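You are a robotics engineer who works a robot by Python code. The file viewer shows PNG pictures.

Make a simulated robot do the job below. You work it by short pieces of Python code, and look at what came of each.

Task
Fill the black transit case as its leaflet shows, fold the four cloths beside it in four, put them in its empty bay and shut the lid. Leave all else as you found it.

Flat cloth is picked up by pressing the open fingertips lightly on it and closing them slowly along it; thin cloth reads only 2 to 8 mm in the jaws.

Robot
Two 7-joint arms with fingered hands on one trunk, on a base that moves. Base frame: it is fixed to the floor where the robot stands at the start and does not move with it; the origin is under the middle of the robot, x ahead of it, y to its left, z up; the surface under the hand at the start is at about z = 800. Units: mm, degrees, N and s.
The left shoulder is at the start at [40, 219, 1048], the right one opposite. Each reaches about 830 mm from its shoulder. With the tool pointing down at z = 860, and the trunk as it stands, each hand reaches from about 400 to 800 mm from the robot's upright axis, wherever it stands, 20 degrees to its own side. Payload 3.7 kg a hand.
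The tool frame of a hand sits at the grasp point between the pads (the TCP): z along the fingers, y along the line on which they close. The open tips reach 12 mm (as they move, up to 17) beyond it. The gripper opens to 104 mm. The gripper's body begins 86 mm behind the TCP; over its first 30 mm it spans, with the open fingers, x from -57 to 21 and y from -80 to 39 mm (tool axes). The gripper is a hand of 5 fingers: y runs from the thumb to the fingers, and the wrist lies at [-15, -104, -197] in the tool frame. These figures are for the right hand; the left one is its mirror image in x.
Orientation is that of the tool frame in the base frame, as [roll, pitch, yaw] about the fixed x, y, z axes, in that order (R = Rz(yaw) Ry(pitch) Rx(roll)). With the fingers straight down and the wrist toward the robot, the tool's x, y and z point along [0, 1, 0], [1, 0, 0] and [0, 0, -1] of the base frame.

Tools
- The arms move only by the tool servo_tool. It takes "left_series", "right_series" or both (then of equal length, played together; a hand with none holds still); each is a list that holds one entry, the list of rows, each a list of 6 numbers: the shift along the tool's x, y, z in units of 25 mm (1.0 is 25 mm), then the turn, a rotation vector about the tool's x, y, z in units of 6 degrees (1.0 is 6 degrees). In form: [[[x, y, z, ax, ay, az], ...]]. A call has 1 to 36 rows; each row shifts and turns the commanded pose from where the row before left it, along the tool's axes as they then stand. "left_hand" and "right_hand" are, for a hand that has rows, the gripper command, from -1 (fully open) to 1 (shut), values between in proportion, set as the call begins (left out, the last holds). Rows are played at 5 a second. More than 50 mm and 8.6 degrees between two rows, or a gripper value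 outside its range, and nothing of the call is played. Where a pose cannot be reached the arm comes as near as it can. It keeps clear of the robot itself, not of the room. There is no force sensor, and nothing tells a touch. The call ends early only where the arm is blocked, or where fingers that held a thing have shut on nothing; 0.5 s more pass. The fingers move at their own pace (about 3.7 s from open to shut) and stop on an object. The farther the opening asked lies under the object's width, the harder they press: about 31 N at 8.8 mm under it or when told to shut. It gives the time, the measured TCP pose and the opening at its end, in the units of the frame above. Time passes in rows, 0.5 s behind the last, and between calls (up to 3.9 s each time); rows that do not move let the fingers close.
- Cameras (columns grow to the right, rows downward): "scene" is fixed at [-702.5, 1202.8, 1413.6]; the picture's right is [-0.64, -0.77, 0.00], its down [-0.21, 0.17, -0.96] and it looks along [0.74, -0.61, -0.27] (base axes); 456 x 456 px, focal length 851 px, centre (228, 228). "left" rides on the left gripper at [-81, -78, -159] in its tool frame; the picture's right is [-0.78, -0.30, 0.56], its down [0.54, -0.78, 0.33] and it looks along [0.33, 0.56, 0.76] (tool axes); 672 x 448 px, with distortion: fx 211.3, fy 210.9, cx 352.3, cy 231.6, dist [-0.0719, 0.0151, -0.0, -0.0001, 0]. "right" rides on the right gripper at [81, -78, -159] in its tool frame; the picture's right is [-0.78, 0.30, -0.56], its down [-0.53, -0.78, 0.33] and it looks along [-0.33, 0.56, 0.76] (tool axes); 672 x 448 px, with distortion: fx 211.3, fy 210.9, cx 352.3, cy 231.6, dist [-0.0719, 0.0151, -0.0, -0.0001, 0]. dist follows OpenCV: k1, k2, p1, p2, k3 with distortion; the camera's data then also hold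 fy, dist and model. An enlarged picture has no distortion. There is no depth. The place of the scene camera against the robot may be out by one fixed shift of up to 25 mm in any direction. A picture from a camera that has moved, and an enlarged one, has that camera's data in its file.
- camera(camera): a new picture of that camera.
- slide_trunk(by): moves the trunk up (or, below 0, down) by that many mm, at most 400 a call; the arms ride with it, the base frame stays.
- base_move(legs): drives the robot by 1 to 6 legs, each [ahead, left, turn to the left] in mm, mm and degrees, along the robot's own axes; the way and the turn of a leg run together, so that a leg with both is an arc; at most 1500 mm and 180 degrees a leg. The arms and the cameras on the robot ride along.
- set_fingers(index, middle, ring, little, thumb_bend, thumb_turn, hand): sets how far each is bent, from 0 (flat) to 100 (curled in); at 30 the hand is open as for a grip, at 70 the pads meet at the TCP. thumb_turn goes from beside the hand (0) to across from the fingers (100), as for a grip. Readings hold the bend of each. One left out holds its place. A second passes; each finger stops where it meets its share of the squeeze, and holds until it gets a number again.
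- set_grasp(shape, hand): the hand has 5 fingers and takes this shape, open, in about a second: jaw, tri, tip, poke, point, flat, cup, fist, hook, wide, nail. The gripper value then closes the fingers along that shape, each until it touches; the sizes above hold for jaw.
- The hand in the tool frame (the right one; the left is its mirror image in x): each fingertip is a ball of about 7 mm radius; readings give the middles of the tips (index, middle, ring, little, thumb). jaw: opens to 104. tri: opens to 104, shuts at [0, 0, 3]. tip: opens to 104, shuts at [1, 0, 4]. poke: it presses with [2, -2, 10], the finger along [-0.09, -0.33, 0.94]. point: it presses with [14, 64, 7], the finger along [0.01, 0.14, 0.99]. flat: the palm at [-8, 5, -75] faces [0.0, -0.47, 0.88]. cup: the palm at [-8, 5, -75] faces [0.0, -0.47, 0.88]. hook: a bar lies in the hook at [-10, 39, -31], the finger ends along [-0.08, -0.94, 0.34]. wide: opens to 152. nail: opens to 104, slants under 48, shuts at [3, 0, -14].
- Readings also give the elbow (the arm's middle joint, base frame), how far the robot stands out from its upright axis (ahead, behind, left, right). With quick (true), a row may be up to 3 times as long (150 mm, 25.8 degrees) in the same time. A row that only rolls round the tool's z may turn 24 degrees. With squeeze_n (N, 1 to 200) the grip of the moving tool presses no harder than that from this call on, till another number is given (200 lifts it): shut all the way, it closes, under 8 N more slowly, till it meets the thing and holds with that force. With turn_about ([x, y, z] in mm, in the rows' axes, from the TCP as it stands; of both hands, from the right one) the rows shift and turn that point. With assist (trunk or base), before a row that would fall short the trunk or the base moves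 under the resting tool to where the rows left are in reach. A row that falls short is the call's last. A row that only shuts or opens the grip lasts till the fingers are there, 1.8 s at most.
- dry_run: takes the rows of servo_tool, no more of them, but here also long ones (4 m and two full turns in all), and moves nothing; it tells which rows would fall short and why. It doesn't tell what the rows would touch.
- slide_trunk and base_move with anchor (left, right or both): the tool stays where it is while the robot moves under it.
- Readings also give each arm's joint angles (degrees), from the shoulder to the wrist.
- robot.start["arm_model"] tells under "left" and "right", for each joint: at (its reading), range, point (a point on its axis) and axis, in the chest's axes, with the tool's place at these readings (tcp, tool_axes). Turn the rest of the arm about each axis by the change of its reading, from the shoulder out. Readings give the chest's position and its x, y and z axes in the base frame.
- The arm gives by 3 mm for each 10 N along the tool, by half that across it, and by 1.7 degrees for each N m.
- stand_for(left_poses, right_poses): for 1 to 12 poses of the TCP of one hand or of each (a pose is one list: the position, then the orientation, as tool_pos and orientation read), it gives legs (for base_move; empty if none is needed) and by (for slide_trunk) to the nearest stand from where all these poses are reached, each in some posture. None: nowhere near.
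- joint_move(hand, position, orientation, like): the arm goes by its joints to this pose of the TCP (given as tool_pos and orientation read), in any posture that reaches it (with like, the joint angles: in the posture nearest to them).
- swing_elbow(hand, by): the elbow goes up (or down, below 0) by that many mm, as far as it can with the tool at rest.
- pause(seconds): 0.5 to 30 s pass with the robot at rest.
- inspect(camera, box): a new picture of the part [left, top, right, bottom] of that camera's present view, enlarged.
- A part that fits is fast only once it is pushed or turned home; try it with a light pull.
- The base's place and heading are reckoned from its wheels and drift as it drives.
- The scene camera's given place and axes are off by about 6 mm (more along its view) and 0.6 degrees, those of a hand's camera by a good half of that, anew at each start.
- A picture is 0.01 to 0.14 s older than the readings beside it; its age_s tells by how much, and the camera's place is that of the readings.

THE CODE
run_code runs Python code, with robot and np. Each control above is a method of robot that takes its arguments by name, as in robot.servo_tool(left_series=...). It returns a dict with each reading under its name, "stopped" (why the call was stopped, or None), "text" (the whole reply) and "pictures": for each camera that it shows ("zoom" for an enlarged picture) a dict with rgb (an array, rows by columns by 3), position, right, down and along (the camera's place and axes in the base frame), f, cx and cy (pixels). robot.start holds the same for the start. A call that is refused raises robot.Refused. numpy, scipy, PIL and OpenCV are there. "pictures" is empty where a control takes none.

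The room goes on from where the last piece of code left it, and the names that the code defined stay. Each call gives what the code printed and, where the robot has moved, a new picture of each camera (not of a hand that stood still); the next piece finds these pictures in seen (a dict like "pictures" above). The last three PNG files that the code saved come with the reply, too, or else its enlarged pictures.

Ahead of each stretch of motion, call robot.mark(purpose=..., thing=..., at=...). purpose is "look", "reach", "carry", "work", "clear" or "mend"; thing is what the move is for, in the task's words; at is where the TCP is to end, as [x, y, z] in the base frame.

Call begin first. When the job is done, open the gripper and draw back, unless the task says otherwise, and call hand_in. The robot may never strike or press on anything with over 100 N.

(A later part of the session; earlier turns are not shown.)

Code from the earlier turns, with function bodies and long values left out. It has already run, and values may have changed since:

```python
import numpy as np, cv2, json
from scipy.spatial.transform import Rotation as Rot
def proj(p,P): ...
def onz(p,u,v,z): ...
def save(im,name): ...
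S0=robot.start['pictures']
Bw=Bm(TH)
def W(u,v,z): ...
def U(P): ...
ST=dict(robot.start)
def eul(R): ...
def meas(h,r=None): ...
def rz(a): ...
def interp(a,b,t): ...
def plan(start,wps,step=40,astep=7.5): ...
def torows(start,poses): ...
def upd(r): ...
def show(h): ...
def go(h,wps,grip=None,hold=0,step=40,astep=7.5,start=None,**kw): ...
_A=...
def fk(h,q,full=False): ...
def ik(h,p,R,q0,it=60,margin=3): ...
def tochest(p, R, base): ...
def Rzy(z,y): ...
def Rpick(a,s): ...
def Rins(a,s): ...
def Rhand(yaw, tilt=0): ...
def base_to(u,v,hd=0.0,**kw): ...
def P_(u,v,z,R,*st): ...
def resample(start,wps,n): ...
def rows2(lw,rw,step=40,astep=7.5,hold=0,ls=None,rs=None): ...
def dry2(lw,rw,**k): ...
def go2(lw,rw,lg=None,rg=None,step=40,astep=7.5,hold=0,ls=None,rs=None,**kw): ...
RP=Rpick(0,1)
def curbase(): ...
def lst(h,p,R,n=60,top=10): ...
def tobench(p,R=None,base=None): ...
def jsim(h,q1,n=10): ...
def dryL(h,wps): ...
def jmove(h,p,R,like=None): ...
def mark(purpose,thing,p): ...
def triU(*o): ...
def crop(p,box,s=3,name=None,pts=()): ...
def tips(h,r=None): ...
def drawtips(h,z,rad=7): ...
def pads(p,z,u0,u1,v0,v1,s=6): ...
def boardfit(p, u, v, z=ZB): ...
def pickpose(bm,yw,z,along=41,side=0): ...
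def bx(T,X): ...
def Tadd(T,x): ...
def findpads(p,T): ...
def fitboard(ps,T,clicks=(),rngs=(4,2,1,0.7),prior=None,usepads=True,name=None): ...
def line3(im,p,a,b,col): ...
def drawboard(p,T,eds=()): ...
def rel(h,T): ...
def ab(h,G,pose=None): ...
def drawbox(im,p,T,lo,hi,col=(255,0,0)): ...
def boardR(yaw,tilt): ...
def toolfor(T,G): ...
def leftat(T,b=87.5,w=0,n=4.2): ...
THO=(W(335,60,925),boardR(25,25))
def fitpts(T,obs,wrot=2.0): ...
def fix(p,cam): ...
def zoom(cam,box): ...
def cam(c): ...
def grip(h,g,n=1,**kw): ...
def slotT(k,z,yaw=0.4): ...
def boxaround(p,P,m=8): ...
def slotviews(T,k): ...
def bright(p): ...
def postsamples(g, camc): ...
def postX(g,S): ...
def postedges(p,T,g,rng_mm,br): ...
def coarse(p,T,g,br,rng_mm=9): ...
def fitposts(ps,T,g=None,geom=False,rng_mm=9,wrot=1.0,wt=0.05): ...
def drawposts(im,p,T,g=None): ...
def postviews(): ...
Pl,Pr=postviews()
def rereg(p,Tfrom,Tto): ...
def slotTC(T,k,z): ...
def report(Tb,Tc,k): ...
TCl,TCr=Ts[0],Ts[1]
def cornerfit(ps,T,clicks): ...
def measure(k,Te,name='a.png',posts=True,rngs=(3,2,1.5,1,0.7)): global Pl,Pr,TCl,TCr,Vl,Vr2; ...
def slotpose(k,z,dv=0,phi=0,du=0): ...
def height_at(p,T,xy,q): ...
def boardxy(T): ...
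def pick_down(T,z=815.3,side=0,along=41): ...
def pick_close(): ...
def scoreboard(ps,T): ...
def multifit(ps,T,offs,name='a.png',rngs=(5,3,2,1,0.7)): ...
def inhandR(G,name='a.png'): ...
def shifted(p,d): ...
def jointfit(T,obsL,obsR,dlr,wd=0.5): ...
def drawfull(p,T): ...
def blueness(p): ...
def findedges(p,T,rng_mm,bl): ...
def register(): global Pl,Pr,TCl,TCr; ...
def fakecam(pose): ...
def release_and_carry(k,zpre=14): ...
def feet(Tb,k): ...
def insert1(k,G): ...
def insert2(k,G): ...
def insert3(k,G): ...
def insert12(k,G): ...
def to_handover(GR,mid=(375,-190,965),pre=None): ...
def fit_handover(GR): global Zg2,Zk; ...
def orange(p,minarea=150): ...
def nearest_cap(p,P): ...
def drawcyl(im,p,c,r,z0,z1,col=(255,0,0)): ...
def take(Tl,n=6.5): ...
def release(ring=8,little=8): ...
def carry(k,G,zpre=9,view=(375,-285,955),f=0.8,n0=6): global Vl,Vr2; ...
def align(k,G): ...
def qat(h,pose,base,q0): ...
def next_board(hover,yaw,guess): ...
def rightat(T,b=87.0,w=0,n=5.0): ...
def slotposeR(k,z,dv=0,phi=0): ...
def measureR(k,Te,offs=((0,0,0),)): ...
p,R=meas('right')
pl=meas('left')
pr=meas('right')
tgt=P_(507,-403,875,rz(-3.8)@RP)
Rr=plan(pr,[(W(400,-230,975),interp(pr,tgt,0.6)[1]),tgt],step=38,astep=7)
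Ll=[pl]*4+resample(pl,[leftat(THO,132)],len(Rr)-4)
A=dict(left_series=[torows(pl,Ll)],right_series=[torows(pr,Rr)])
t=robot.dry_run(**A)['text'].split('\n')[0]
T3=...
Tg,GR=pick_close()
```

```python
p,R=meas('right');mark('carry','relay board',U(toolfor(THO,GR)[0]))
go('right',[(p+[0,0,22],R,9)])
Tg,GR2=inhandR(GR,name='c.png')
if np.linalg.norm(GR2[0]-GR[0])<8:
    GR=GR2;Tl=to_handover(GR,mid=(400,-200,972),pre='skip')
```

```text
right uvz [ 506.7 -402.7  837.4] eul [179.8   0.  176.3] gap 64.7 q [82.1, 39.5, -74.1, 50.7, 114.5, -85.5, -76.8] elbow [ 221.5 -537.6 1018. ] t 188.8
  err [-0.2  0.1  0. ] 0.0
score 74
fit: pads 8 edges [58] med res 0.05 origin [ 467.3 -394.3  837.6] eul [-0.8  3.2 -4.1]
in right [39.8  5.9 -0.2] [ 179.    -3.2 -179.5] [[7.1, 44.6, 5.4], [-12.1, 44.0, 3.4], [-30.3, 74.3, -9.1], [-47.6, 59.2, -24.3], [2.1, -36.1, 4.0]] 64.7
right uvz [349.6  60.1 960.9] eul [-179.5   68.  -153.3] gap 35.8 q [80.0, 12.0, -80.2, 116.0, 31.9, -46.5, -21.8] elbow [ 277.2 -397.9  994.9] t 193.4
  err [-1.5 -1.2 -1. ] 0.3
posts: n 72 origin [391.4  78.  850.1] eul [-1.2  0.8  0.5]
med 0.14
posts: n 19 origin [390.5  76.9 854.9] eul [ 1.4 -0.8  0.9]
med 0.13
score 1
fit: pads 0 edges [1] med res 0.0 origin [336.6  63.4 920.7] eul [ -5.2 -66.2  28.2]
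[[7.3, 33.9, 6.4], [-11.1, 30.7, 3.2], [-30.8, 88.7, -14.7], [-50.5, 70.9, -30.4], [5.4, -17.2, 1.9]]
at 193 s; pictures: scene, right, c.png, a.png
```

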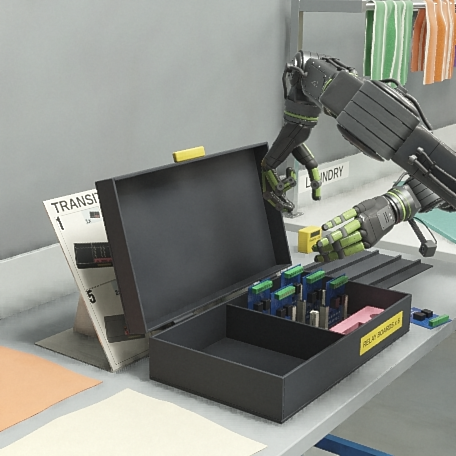

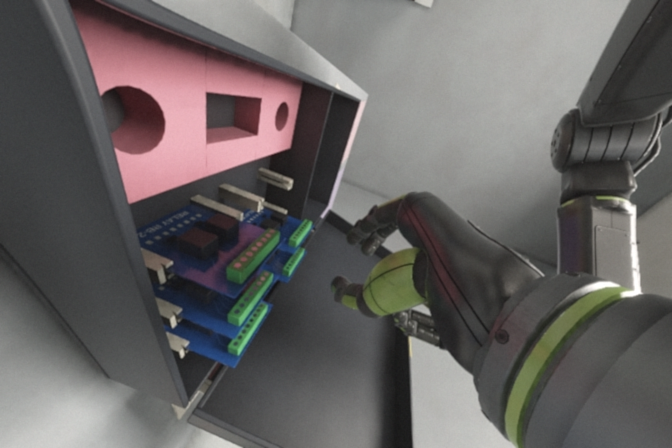

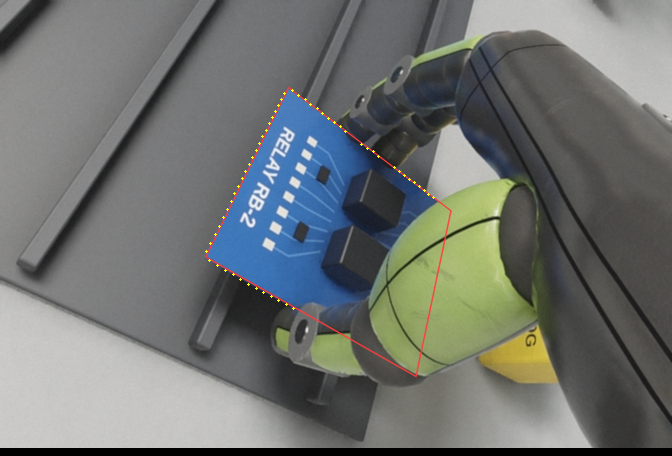

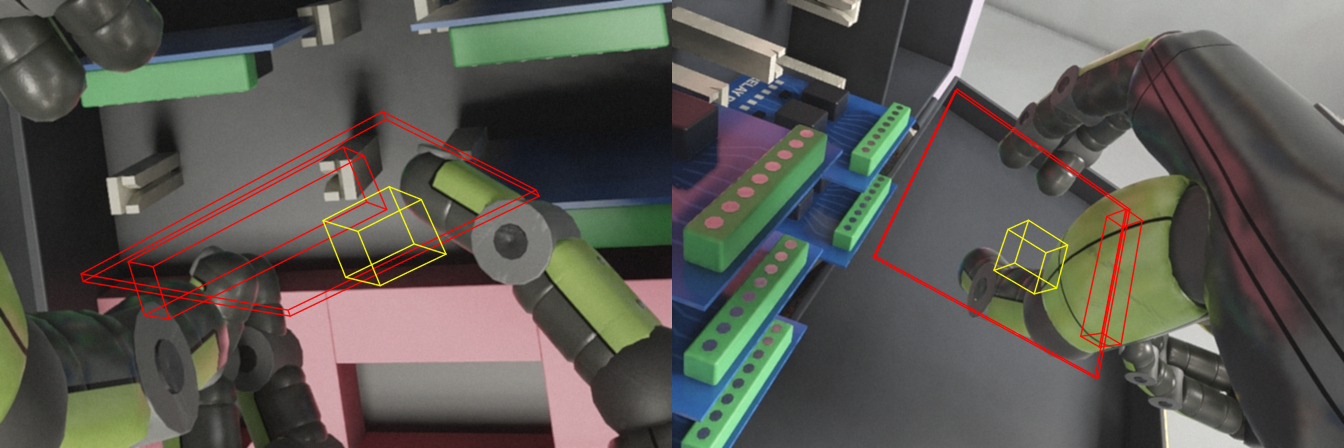

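```python
Fs=zoom('scene',[390,285,456,351]);L_=cam('left');save(Fs['rgb'],'a.png');save(L_['rgb'],'b.png')
Fl=zoom('left',[470,230,640,400]);save(Fl['rgb'],'c.png')
```

```text
at 193 s; pictures: a.png, b.png, c.png
```

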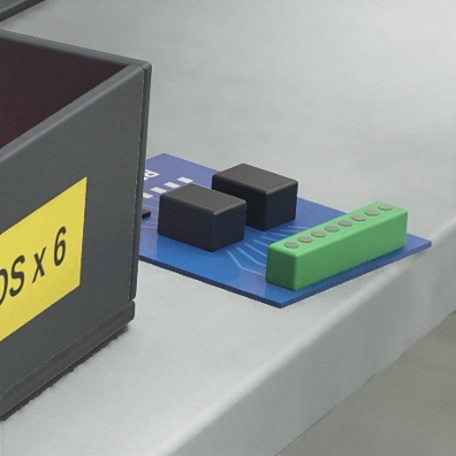

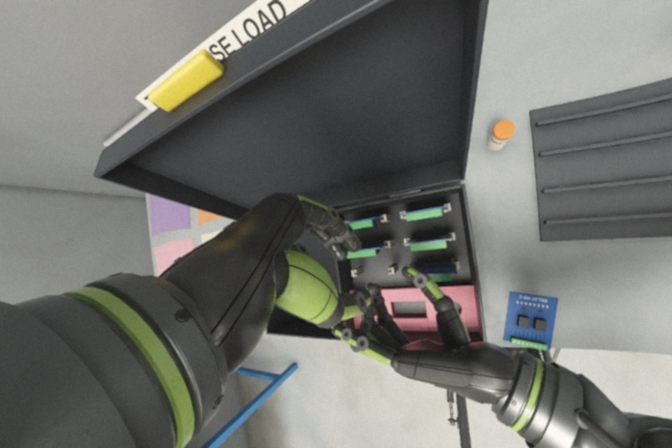

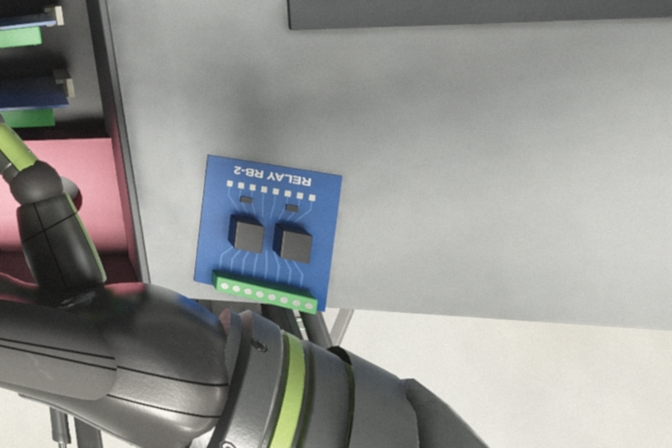

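```python
T0_=(onz(Fl,275,165,802),Bw@rz(174))
Tq=fitboard([Fl],T0_,clicks=[(Fl,[0,-35,0],(208,155)),(Fl,[0,35,0],(342,175)),(Fl,[90,-35,0],(194,281)),(Fl,[90,35,0],(325,311))],rngs=(2,1,0.7),prior=lambda T:np.r_[T[1][2,:2]*60,(T[0][2]-802)*1.0])
im=drawfull(Fl,Tq);drawbox(im,Fl,Tq,(38.5,4,0),(56,20,12.5),(255,255,0));save(im,'a.png')
RRW=np.array([[-1,0,0],[0,1,0],[0,0,-1.]])  # right tool axes in the board frame for a grip across its width
def relaygrip(T,h=10.5,b=52): return (bx(T,[b,0,h]),T[1]@RRW)
pg=relaygrip(Tq);print(U(pg[0]),eul(Bw.T@pg[1]))
lst('right',U(pg[0]),Bw.T@pg[1],top=8)
```

```text
fit: pads 8 edges [86] med res 0.04 origin [ 276.  -132.1  797.5] eul [  0.1   0.1 167.8]
[ 225.2 -121.2  807.9] [179.9  -0.1 -12.2]
   4 [  94.   -6. -101.   99.  109. -111. -152.] elbow [ 283. -299. 1064.]
   3 [  93.   -6. -101.   99.  -72.  112.   28.] elbow [ 283. -299. 1062.]
at 193 s; pictures: a.png
```

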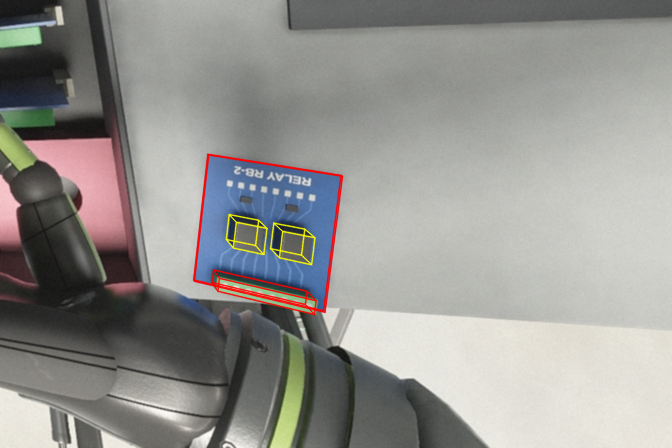

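```python
def simpath(h,poses,base,q0,verbose=True):
    q=np.array(q0,float);rg=_A[h][5];mid=rg.mean(1);half=(rg[:,1]-rg[:,0])/2;worst=99;out=[]
    for P in poses:
        pc,Rc=tochest(U(P[0]),Bw.T@P[1],base)
        for it in range(6):
            q,ok=ik(h,pc,Rc,q,it=25,margin=2)
            pp,RR,Pj,Aj=fk(h,q,True);J=np.r_[np.cross(Aj,pp-Pj).T/300,Aj.T];nv=np.linalg.svd(J)[2][-1]
            x=(q-mid)/half;g=(x**7/half)@nv;q=q-nv*np.clip(g*600,-2,2)
        q,ok=ik(h,pc,Rc,q,it=25,margin=2)
        m=np.minimum(q-rg[:,0],rg[:,1]-q).min();worst=min(worst,m if ok else -1);out.append(q.round(0))
    return worst,out
b0=curbase();pr=meas('right')
for dz in (0,80,150,185):
    for du in (0,-50):
        b=(b0[0]+du,b0[1],0,b0[3]+dz);s=(pr[0]+[0,0,dz],pr[1])
        wp=[P_(260,-130,950+dz/2,RP),P_(235,-125,900,rz(84)@RP),(pg[0]+[0,0,60],pg[1]),pg]
        w,o=simpath('right',plan(s,wp,40,10),b,ST['right_joint angles']);print(dz,du,round(w,1),o[-1],o[-9])
```

```text
0 0 7.2 [ 104.   -9. -110.   99.  116. -101. -157.] [  95.    6.  -89.   92.  130. -106. -110.]
0 -50 4.6 [ 104.   -8. -111.   90.  114. -103. -166.] [  98.    4.  -94.   80.  130. -109. -121.]
80 0 11.5 [  92.  -10. -115.   95.  106.  -99. -156.] [  87.    6.  -93.   92.  120. -102. -113.]
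80 -50 6.7 [  92.   -9. -115.   86.  104. -101. -165.] [  89.    3.  -97.   80.  121. -105. -123.]
150 0 12.3 [  81.  -11. -118.   88.   96.  -98. -157.] [  79.    5.  -97.   89.  112.  -99. -116.]
150 -50 5.2 [  81.  -10. -118.   79.   95.  -99. -167.] [  81.    2.  -99.   77.  113. -101. -126.]
185 0 12.0 [  75.  -11. -119.   84.   91.  -97. -159.] [  75.    4.  -99.   86.  108.  -97. -118.]
185 -50 3.6 [  76.  -11. -119.   74.   90.  -98. -168.] [  77.    2. -100.   74.  109. -100. -128.]
at 193 s; pictures: none, as the robot has not moved
```

```python
pg=relaygrip(Tq,h=11.5,b=52.8)
back=(pr[0]+W(-30,-60,15),pr[1])
wp=[P_(275,-110,965,interp(pr,(pr[0],Bw@RP),0.7)[1] if False else Bw.T@interp(pr,(pr[0],Bw@RP),0.7)[1]),P_(245,-130,930,rz(30)@RP),P_(232,-125,905,rz(100)@RP),(pg[0]+[0,0,65],pg[1])]
dryL('right',wp+[pg]);print(len(plan(pr,wp,38,8)))
```

```text
12 every row is in reach
29
at 193 s; pictures: scene
```

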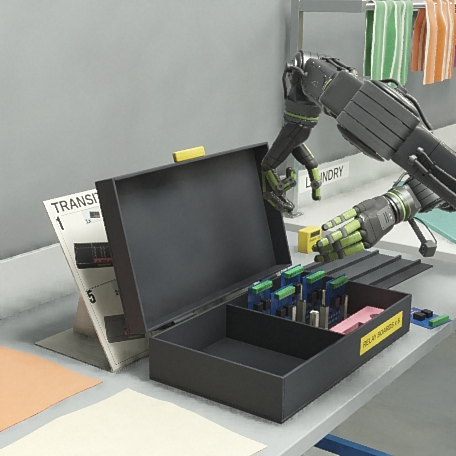

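```python
mark('mend','relay board',U(pg[0]))
upd(robot.set_fingers(hand='right',index=49,middle=47,thumb_bend=49))
go('right',wp,step=38,astep=8);print(ST['right_fingertips'])
Zr=zoom('right',boxaround(cam('right'),bx(Tq,[[0,35,0],[0,-35,0],[90,35,0],[90,-35,0]]),16))
Tq2=multifit([Zr],(Tq[0]+[0,0,4],Tq[1]),[(0,0,0),(0,5,0),(0,-5,0),(5,0,0),(-5,0,0)])
im=drawfull(Zr,Tq2);drawbox(im,Zr,Tq2,(38.5,4,0),(56,20,12.5),(255,255,0));save(im,'a.png')
```

```text
right uvz [ 225.1 -120.3  872. ] eul [-179.8   -0.3  -11.9] gap 54.9 q [103.0, -5.0, -96.6, 99.8, 117.2, -113.7, -153.2] elbow [ 273.5 -304.3 1115.9] t 200.8
  err [ 0.7  0.7 -1.9] 0.4
[[6.2, 33.8, 3.7], [-11.2, 36.8, 3.6], [-30.8, 88.7, -14.7], [-50.8, 74.1, -32.6], [5.3, -35.8, 2.7]]
score 96
fit: pads 8 edges [81] med res 0.04 origin [ 269.9 -134.2  797. ] eul [  0.5  -0.7 168. ]
at 201 s; pictures: scene, right, a.png
```

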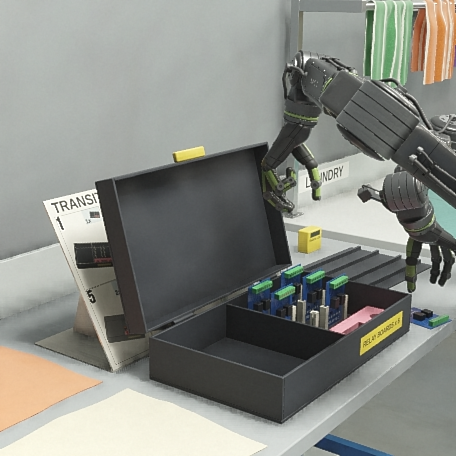

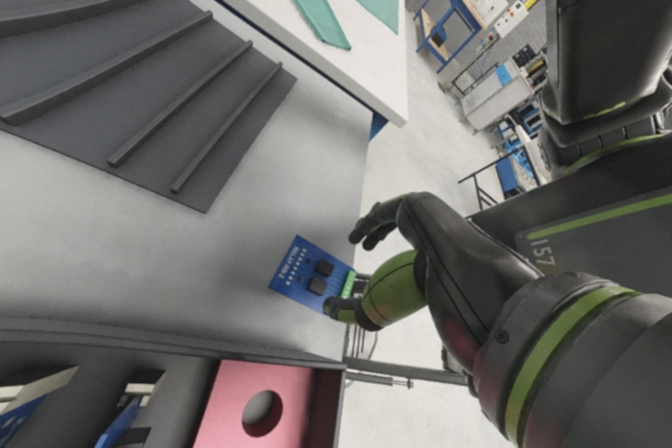

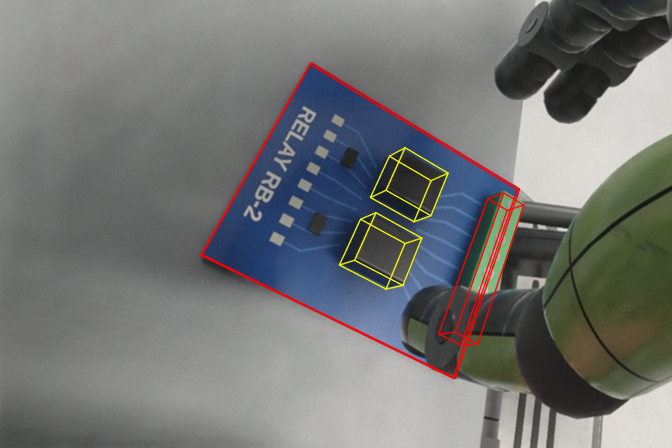

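```python
Tq2f=(Tq2[0],Bw@rz(168.0))
pg=relaygrip(Tq2f,h=12.0,b=53.0);pg=(pg[0]+pg[1]@[0,1.0,0],pg[1])
go('right',[(pg[0]+[0,0,22],pg[1],18),pg+(8,)],squeeze_n=12)
Zr=zoom('right',[280,200,420,340])
Tq3=multifit([Zr],Tq2,[(0,0,0),(0,3,0),(0,-3,0)]);print([(Tq3[1].T@(t-Tq3[0])).round(1) for t in tips('right')[[0,1,4]]])
Fs=zoom('scene',[390,275,456,341]);save(Fs['rgb'],'b.png')
```

```text
right uvz [ 217.6 -124.6  810.2] eul [179.9   0.1 -12.1] gap 55.9 q [93.6, -5.2, -100.3, 101.0, 109.0, -111.7, -150.8] elbow [ 281.  -302.9 1064.9] t 202.4
  err [-0.2 -0.4  1.2] 0.2
score 79
fit: pads 8 edges [63] med res 0.05 origin [ 270.  -134.6  796.4] eul [  1.1  -0.2 168.2]
[array([47.4, 35. ,  9.3]), array([64.8, 37.9,  9.4]), array([ 47.9, -34.6,  11.6])]
at 202 s; pictures: scene, right, a.png, b.png
```

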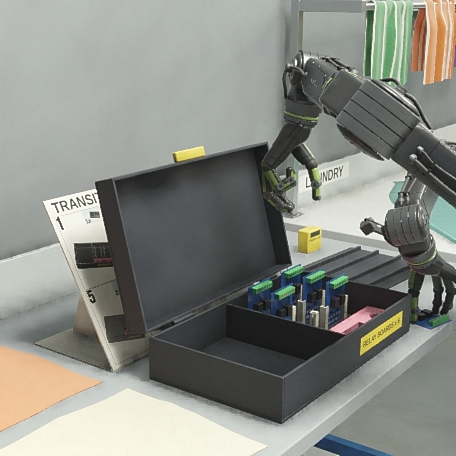

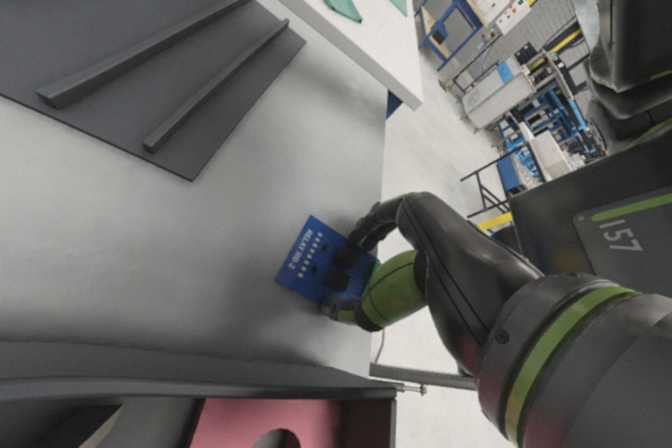

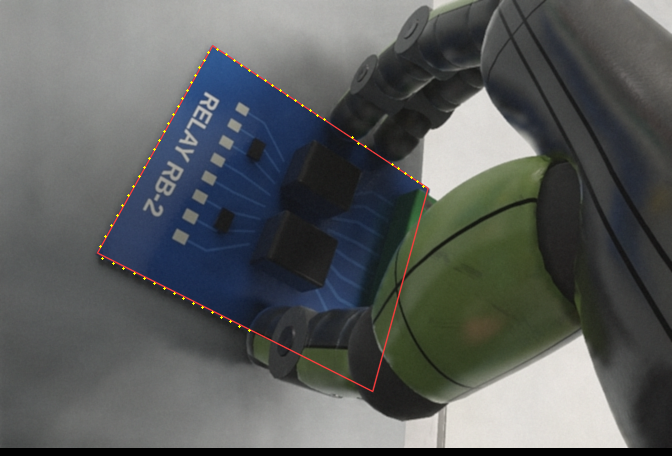

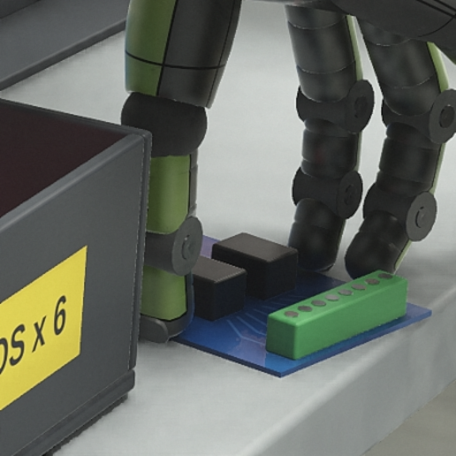

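```python
p,R=meas('right')
go('right',[(p+[0,0,-2.0],R)])
upd(robot.set_fingers(hand='right',index=66,thumb_bend=66));print(ST['right_fingertips'],ST['right_bend'],ST['right_finger_gap'])
Zr=zoom('right',[280,200,420,340])
Tq3=multifit([Zr],Tq3,[(0,0,0),(0,3,0),(0,-3,0)]);print([(Tq3[1].T@(t-Tq3[0])).round(1) for t in tips('right')[[0,1,4]]])
Fs=zoom('scene',[390,275,456,341]);save(Fs['rgb'],'b.png')
```

```text
right uvz [ 217.8 -124.   810.9] eul [180.    0.  -12.1] gap 55.0 q [93.7, -5.2, -100.2, 100.9, 108.9, -111.7, -150.8] elbow [ 281.  -302.9 1064.9] t 203.1
  err [0.2 0.7 2.7] 0.1
[[8.5, 32.9, 6.1], [-11.4, 38.2, 5.0], [-30.8, 88.7, -14.7], [-50.8, 74.1, -32.6], [1.0, -29.6, 5.2]] [49.0, 46.0, 8.0, 4.0, 58.0, 99.0] 49.1
score 77
fit: pads 8 edges [61] med res 0.05 origin [ 269.2 -133.5  796.4] eul [  0.9  -0.4 172.1]
[array([47.3, 31.7,  8.4]), array([67.6, 35.5,  9.3]), array([ 50.1, -31.2,  10.1])]
at 204 s; pictures: scene, right, a.png, b.png
```

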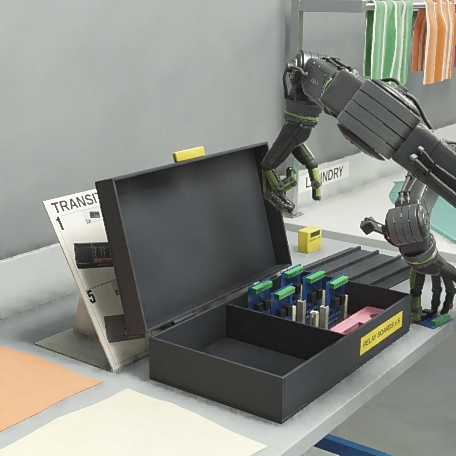

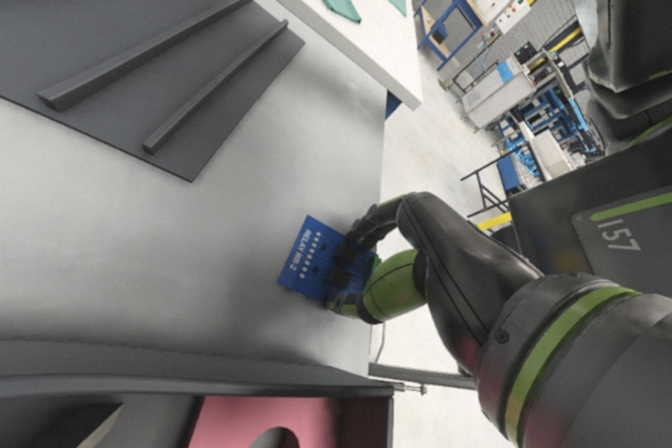

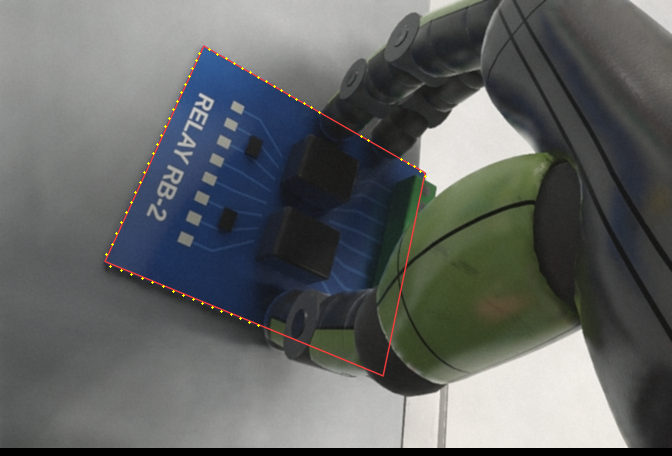

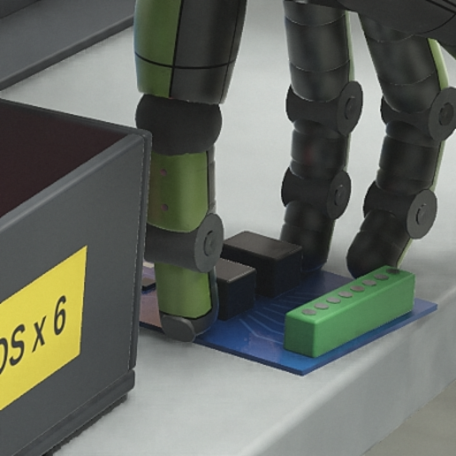

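```python
r=upd(robot.servo_tool(right_series=[[[0,0,-4.3/25,0,0,0]]]));show('right');print(ST['right_fingertips'])
upd(robot.set_fingers(hand='right',index=66,thumb_bend=66));print(ST['right_fingertips'],ST['right_bend'],ST['right_finger_gap']);show('right')
Zr=zoom('right',[280,200,420,340])
Tq3=multifit([Zr],Tq3,[(0,0,0),(0,3,0),(0,-3,0)]);print([(Tq3[1].T@(t-Tq3[0])).round(1) for t in tips('right')[[0,1,4]]])
Fs=zoom('scene',[390,275,456,341]);save(Fs['rgb'],'b.png')
```

```text
right uvz [ 218.3 -124.5  811.6] eul [179.9  -0.1 -12.2] gap 49.6 q [93.8, -5.2, -100.1, 101.0, 109.0, -111.9, -150.6] elbow [ 281.  -302.9 1064.9] t 205.1
[[8.8, 33.5, 6.3], [-11.5, 38.0, 4.0], [-30.8, 88.7, -14.7], [-50.8, 74.1, -32.6], [3.9, -30.5, 5.2]]
[[8.2, 37.9, 5.1], [-11.1, 37.3, 3.2], [-30.8, 88.7, -14.7], [-50.8, 74.1, -32.6], [5.5, -26.0, 5.1]] [45.0, 47.0, 8.0, 4.0, 62.0, 97.0] 49.1
right uvz [ 217.2 -124.7  812.7] eul [179.9   0.  -12.2] gap 49.1 q [93.8, -5.2, -100.0, 101.1, 109.2, -111.9, -150.5] elbow [ 281.  -302.9 1064.9] t 206.1
score 73
fit: pads 7 edges [60] med res 0.04 origin [ 270.1 -142.7  796.7] eul [  1.4  -0.2 168.3]
[array([47.6, 31.4, 10. ]), array([66.9, 30.6, 11.9]), array([ 49.7, -32.5,  11.4])]
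at 206 s; pictures: scene, a.png, b.png
```

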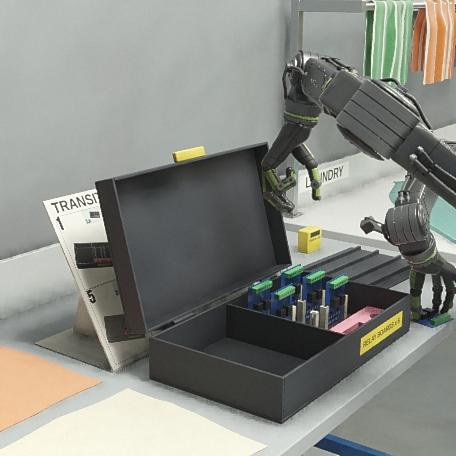

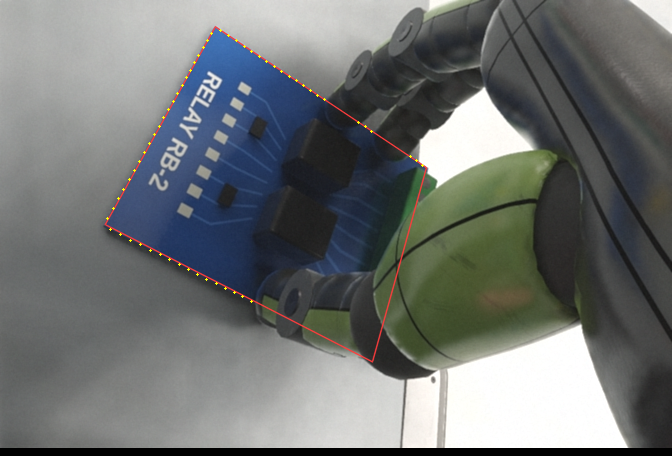

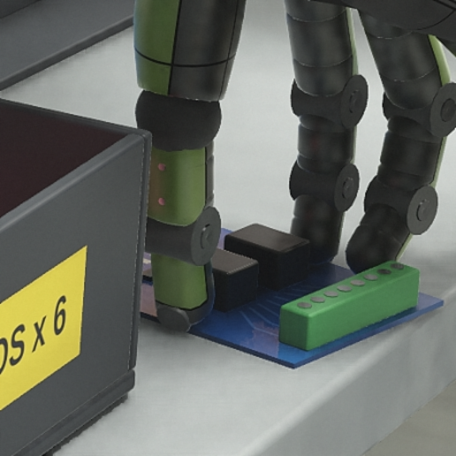

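```python
upd(robot.set_fingers(hand='right',middle=54));print(ST['right_fingertips'],ST['right_bend'],ST['right_finger_gap'])
p,R=meas('right');G_=rel('right',Tq3)
go('right',[(p+W(3,0,15),R,6)]);print(ST['right_fingertips'],ST['right_finger_gap'])
Zr=zoom('right',[280,190,420,340])
Tq4=multifit([Zr],ab('right',G_),[(0,0,0),(0,4,0),(0,-4,0),(0,0,-15)]);print([(Tq4[1].T@(t-Tq4[0])).round(1) for t in tips('right')[[0,1,4]]])
GR=rel('right',Tq4);print(GR[0],eul(GR[1]))
Fs=zoom('scene',[390,275,456,341]);save(Fs['rgb'],'b.png')
```

```text
[[9.0, 37.0, 4.7], [-10.9, 31.8, 4.4], [-30.8, 88.7, -14.7], [-50.8, 74.1, -32.6], [1.5, -25.4, 5.1]] [46.0, 51.0, 8.0, 4.0, 63.0, 99.0] 48.7
right uvz [ 220.8 -124.4  826.4] eul [179.8  -0.1 -12.3] gap 48.9 q [95.0, -4.9, -98.5, 100.8, 110.5, -113.3, -150.8] elbow [ 280.4 -305.  1073.1] t 207.9
  err [ 0.6  0.3 -1. ] 0.1
[[9.0, 37.0, 4.7], [-10.6, 31.6, 3.6], [-30.8, 88.7, -14.7], [-50.8, 74.1, -32.6], [2.1, -25.6, 4.8]] 48.9
score 74
fit: pads 8 edges [58] med res 0.04 origin [ 272.4 -139.2  810.9] eul [  0.9  -0.2 171.5]
[array([46.8, 30.7, 10.3]), array([66. , 24. , 11.4]), array([ 49.6, -32.2,  11. ])]
[53.6  3.4 15.6] [-179.3    0.3  176.2]
at 208 s; pictures: scene, right, a.png, b.png
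```

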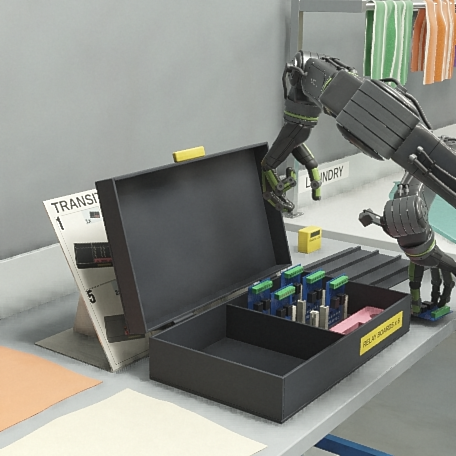

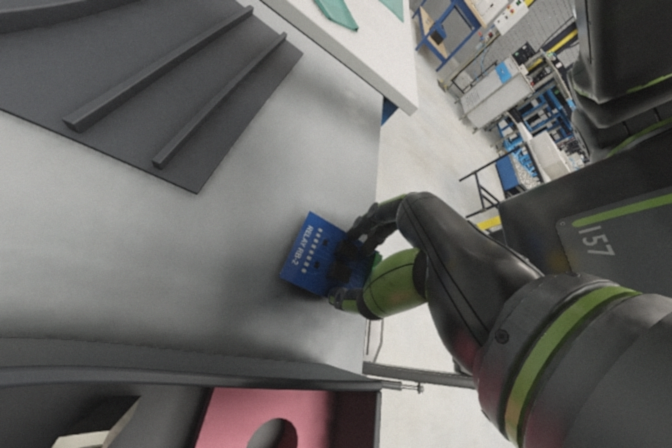

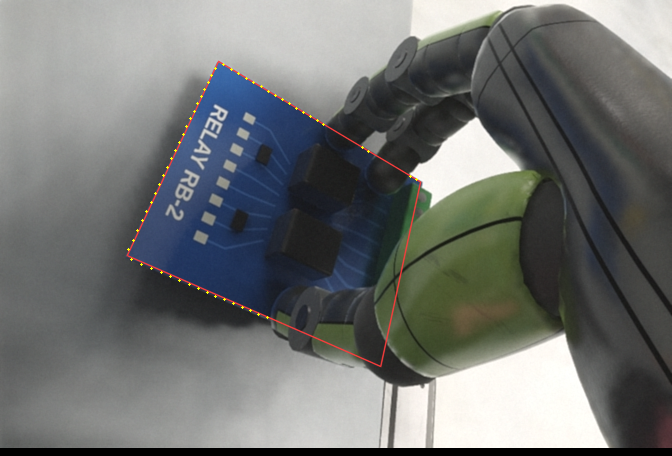

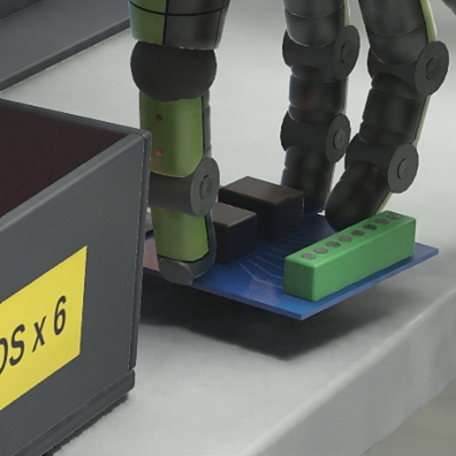

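```python
pr_h=toolfor(THO,GR)
wp1=[P_(240,-135,845,rz(160)@RP,15),P_(270,-155,855,rz(80)@RP,30),P_(300,-165,872,rz(8)@RP,30)]
wp2=[(W(325,-125,965),interp((pr_h[0],Bw@RP),pr_h,0.45)[1],30),pr_h+(30,)]
dryL('right',[w[:2] for w in wp1+wp2])
mark('carry','relay board',U(pr_h[0]))
go('right',wp1,astep=7.5);print(ST['right_fingertips'],ST['right_finger_gap'])
Zr=zoom('right',[280,190,420,340])
Tq4=multifit([Zr],ab('right',GR),[(0,0,0),(0,4,0),(0,-4,0)]);print([(Tq4[1].T@(t-Tq4[0])).round(1) for t in tips('right')[[0,1,4]]])
GR=rel('right',Tq4);print(GR[0],eul(GR[1]))
```

```text
12 every row is in reach
right uvz [ 299.8 -165.9  872.3] eul [ 179.8   -0.2 -171.8] gap 48.9 q [110.2, 37.9, -110.3, 112.8, 125.3, -45.7, -39.4] elbow [ 213.6 -531.5 1131. ] t 213.0
  err [-0.2 -0.9  0.3] 0.3
[[9.0, 37.0, 4.7], [-10.6, 31.6, 3.6], [-30.8, 88.7, -14.7], [-50.8, 74.1, -32.6], [2.1, -25.6, 4.8]] 48.9
score 74
fit: pads 8 edges [58] med res 0.06 origin [ 246.1 -168.2  856.6] eul [ 1.3  0.4 12.1]
[array([46.5, 28.9, 10.8]), array([65.6, 22.2, 12.1]), array([ 49.1, -34. ,  12. ])]
[53.4  5.3 15.9] [-178.9   -0.2  176.1]
at 213 s; pictures: scene, right, a.png
```

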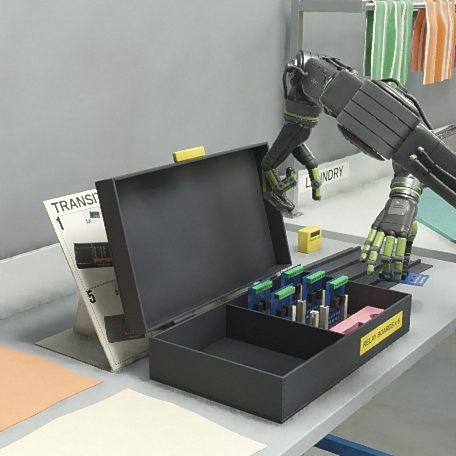

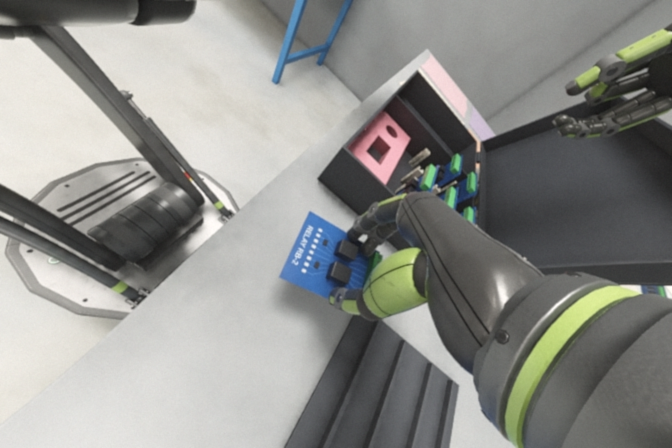

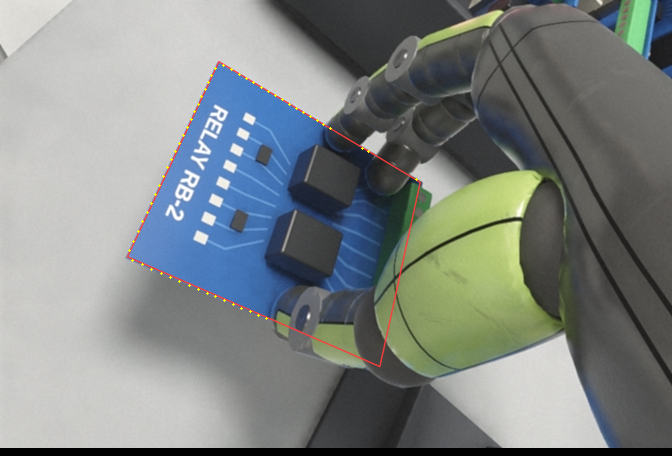

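```python
go('right',wp2,astep=6.5)
Tl=fit_handover(GR)
```

```text
right uvz [345.2  58.2 978.8] eul [ 173.2   64.8 -163.4] gap 48.9 q [105.1, 11.5, -98.7, 116.8, 25.1, -38.7, 14.1] elbow [ 271.3 -395.3 1125.8] t 216.0
  err [-0.4  0.7 -1.1] 0.4
posts: n 63 origin [391.4  77.9 850.2] eul [-1.4  1.2  0.5]
med 0.15
posts: n 20 origin [391.1  76.6 852.9] eul [ 0.1 -0.7  0.9]
med 0.06
score 105
fit: pads 9 edges [44, 42] med res 0.16 origin [334.2  62.8 923.2] eul [ -0.4 -65.4  24.2]
[[9.0, 37.0, 4.7], [-10.6, 31.6, 3.6], [-30.8, 88.7, -14.7], [-50.8, 74.1, -32.6], [2.1, -25.6, 4.8]]
at 216 s; pictures: scene, right, a.png
```

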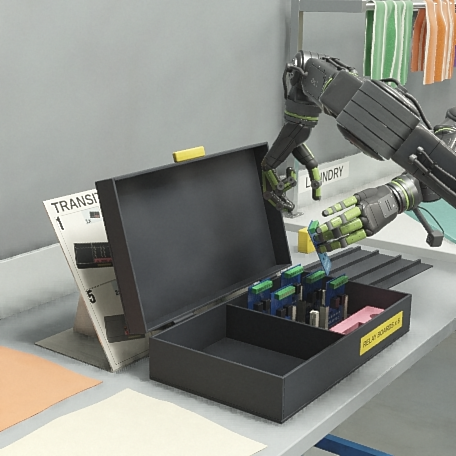

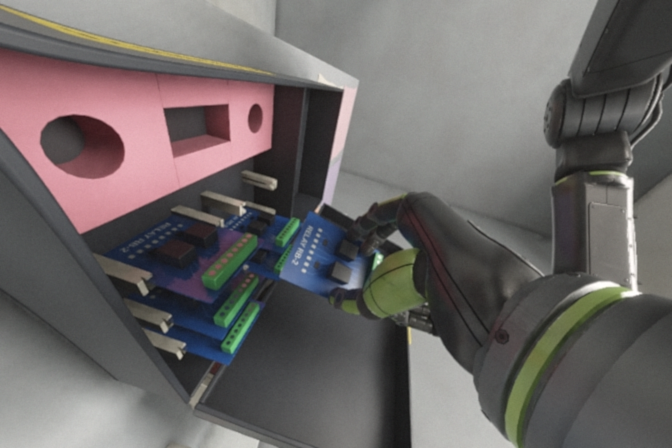

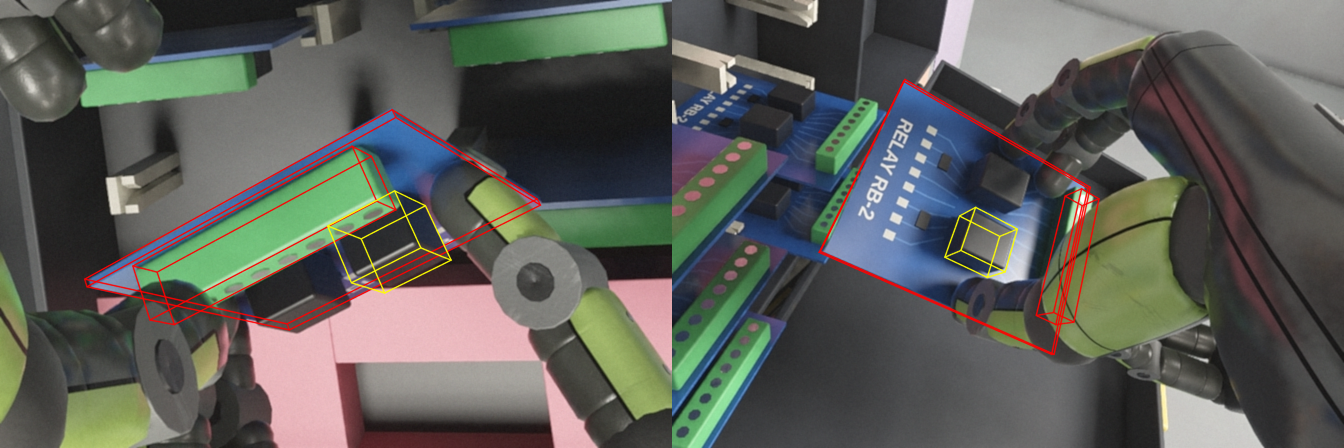

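```python
TCl=(W(391.3,77.8,849.4),Bw@Rot.from_euler('xyz',[-0.3,-0.3,0.55],degrees=True).as_matrix())
def register(wrot=3):
    global TCl,TCr,Pl,Pr
    Pl,Pr=postviews()
    (TCl,),_=fitposts([Pl],TCl,rng_mm=4,wrot=wrot,wt=0.3);(TCr,),_=fitposts([Pr],TCr,rng_mm=6,wrot=wrot)
Tl=fit_handover(GR)
tg=leftat(Tl,86.8,0,3.8);mark('reach','relay board',U(tg[0]))
dryL('left',[leftat(Tl,108,0,3.8),tg])
go('left',[leftat(Tl,108,0,3.8)+(15,),tg+(10,)],astep=5,squeeze_n=9)
grip('left',1,squeeze_n=9)
upd(robot.set_fingers(hand='left',index=72,middle=72,thumb_bend=73));print(ST['left_fingertips'],ST['left_bend'],ST['left_finger_gap'],ST['right_fingertips'])
Zi=zoom('left',[310,215,420,330]);c=proj(S0['scene'],tg[0]);Q=zoom('scene',[c[0]-38,c[1]-30,c[0]+38,c[1]+46])
save(Zi['rgb'],'b.png');save(Q['rgb'],'c.png')
```

```text
posts: n 61 origin [391.3  77.8 849.5] eul [ 0.1 -0.3  0.5]
med 0.12
posts: n 20 origin [391.   76.6 853. ] eul [ 0.1 -0.7  0.9]
med 0.06
score 109
fit: pads 9 edges [45, 48] med res 0.14 origin [333.8  62.3 920.5] eul [ -1.4 -65.1  25.6]
[[9.0, 37.0, 4.7], [-10.6, 31.6, 3.6], [-30.8, 88.7, -14.7], [-50.8, 74.1, -32.6], [2.1, -25.6, 4.8]]
2 every row is in reach
left uvz [ 364.    74.4 1001.5] eul [-155.     0.6  114.3] gap 35.8 q [-41.5, 136.5, 58.4, 102.0, 112.0, -84.6, 73.7] elbow [ 138.1  293.3 1222.2] t 218.1
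  err [ 0.4 -2.2  0.7] 0.1
None gap 7.6 [[-8.6, 9.5, 3.5], [9.2, 9.8, 3.5], [24.8, -8.2, -60.2], [35.9, -6.3, -65.2], [0.1, -13.4, 3.1]]
[[-7.9, 9.4, 4.8], [10.7, 6.9, 3.1], [25.2, -7.1, -61.9], [35.5, -6.5, -67.9], [0.4, -14.4, 3.5]] [66.0, 69.0, 100.0, 100.0, 69.0, 100.0] 11.1 [[8.3, 30.8, 4.8], [-10.6, 31.6, 3.6], [-30.8, 88.7, -14.7], [-50.8, 74.1, -32.6], [4.3, -19.3, 3.9]]
at 222 s; pictures: scene, right, left, a.png, b.png, c.png
```

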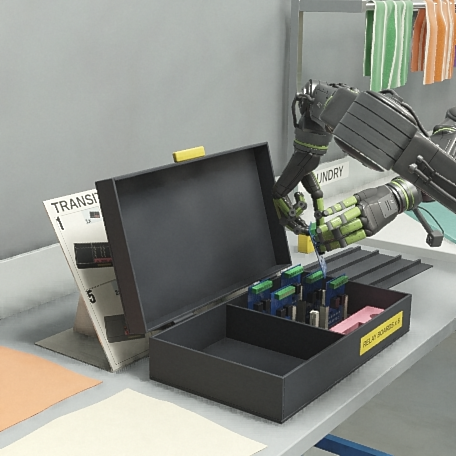

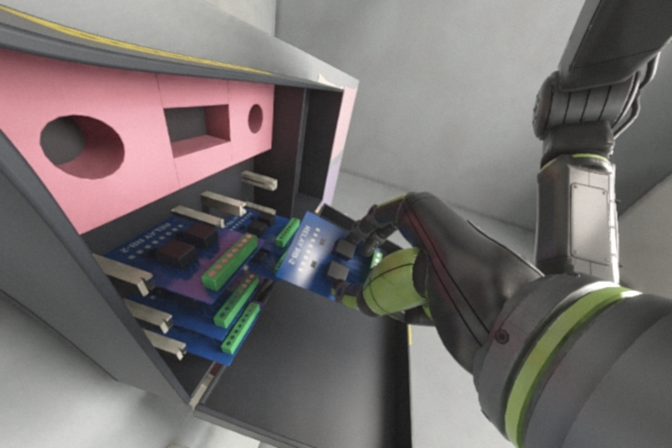

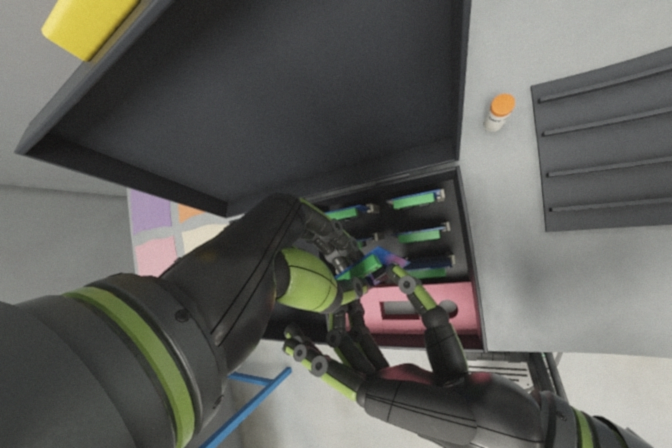

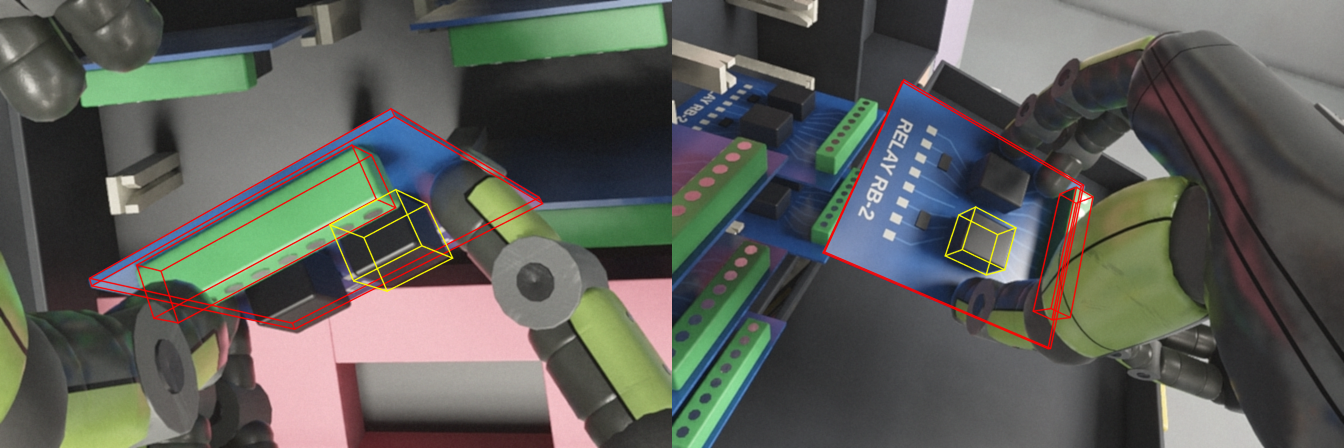

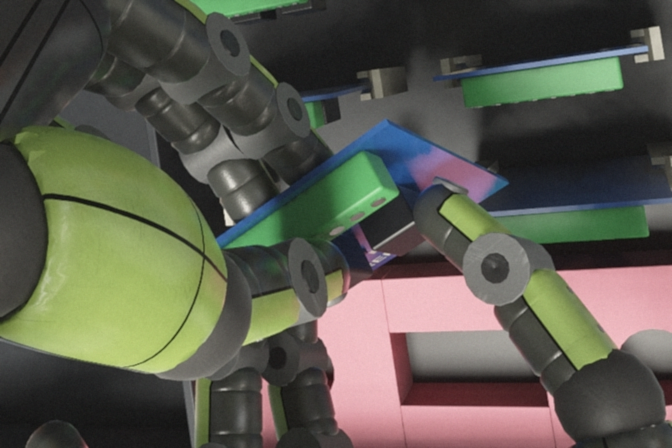

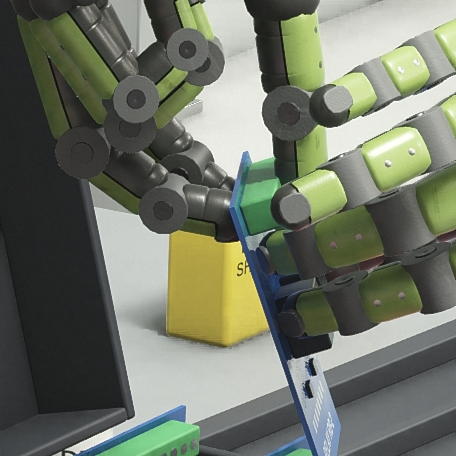

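```python
import inspect as _i
show('left'); show('right')
print(ST.keys())
```

```text
left uvz [ 364.1   76.3 1000.3] eul [-155.     0.7  114.3] gap 11.1 q [-41.6, 136.3, 58.3, 102.1, 111.8, -84.5, 73.6] elbow [ 138.2  294.3 1220.9] t 221.7
right uvz [345.3  58.6 978.4] eul [ 173.2   64.7 -163.4] gap 35.6 q [105.1, 11.5, -98.7, 116.8, 25.2, -38.6, 14.1] elbow [ 271.3 -395.3 1125.8] t 221.7
dict_keys(['stopped', 'text', 't', 'left_tool_pos', 'left_orientation', 'left_finger_gap', 'left_shape', 'left_bend', 'left_fingertips', 'left_joint angles', 'left_elbow', 'right_tool_pos', 'right_orientation', 'right_finger_gap', 'right_shape', 'right_bend', 'right_fingertips', 'right_joint angles', 'right_elbow', 'trunk travel left (down, up)', 'robot x, y, heading', 'stands out', 'chest position', 'chest axes', 'pictures', 'arm_model', "left joints allow a turn about the tool's z of", "right joints allow a turn about the tool's z of"])
at 222 s; pictures: none, as the robot has not moved
```

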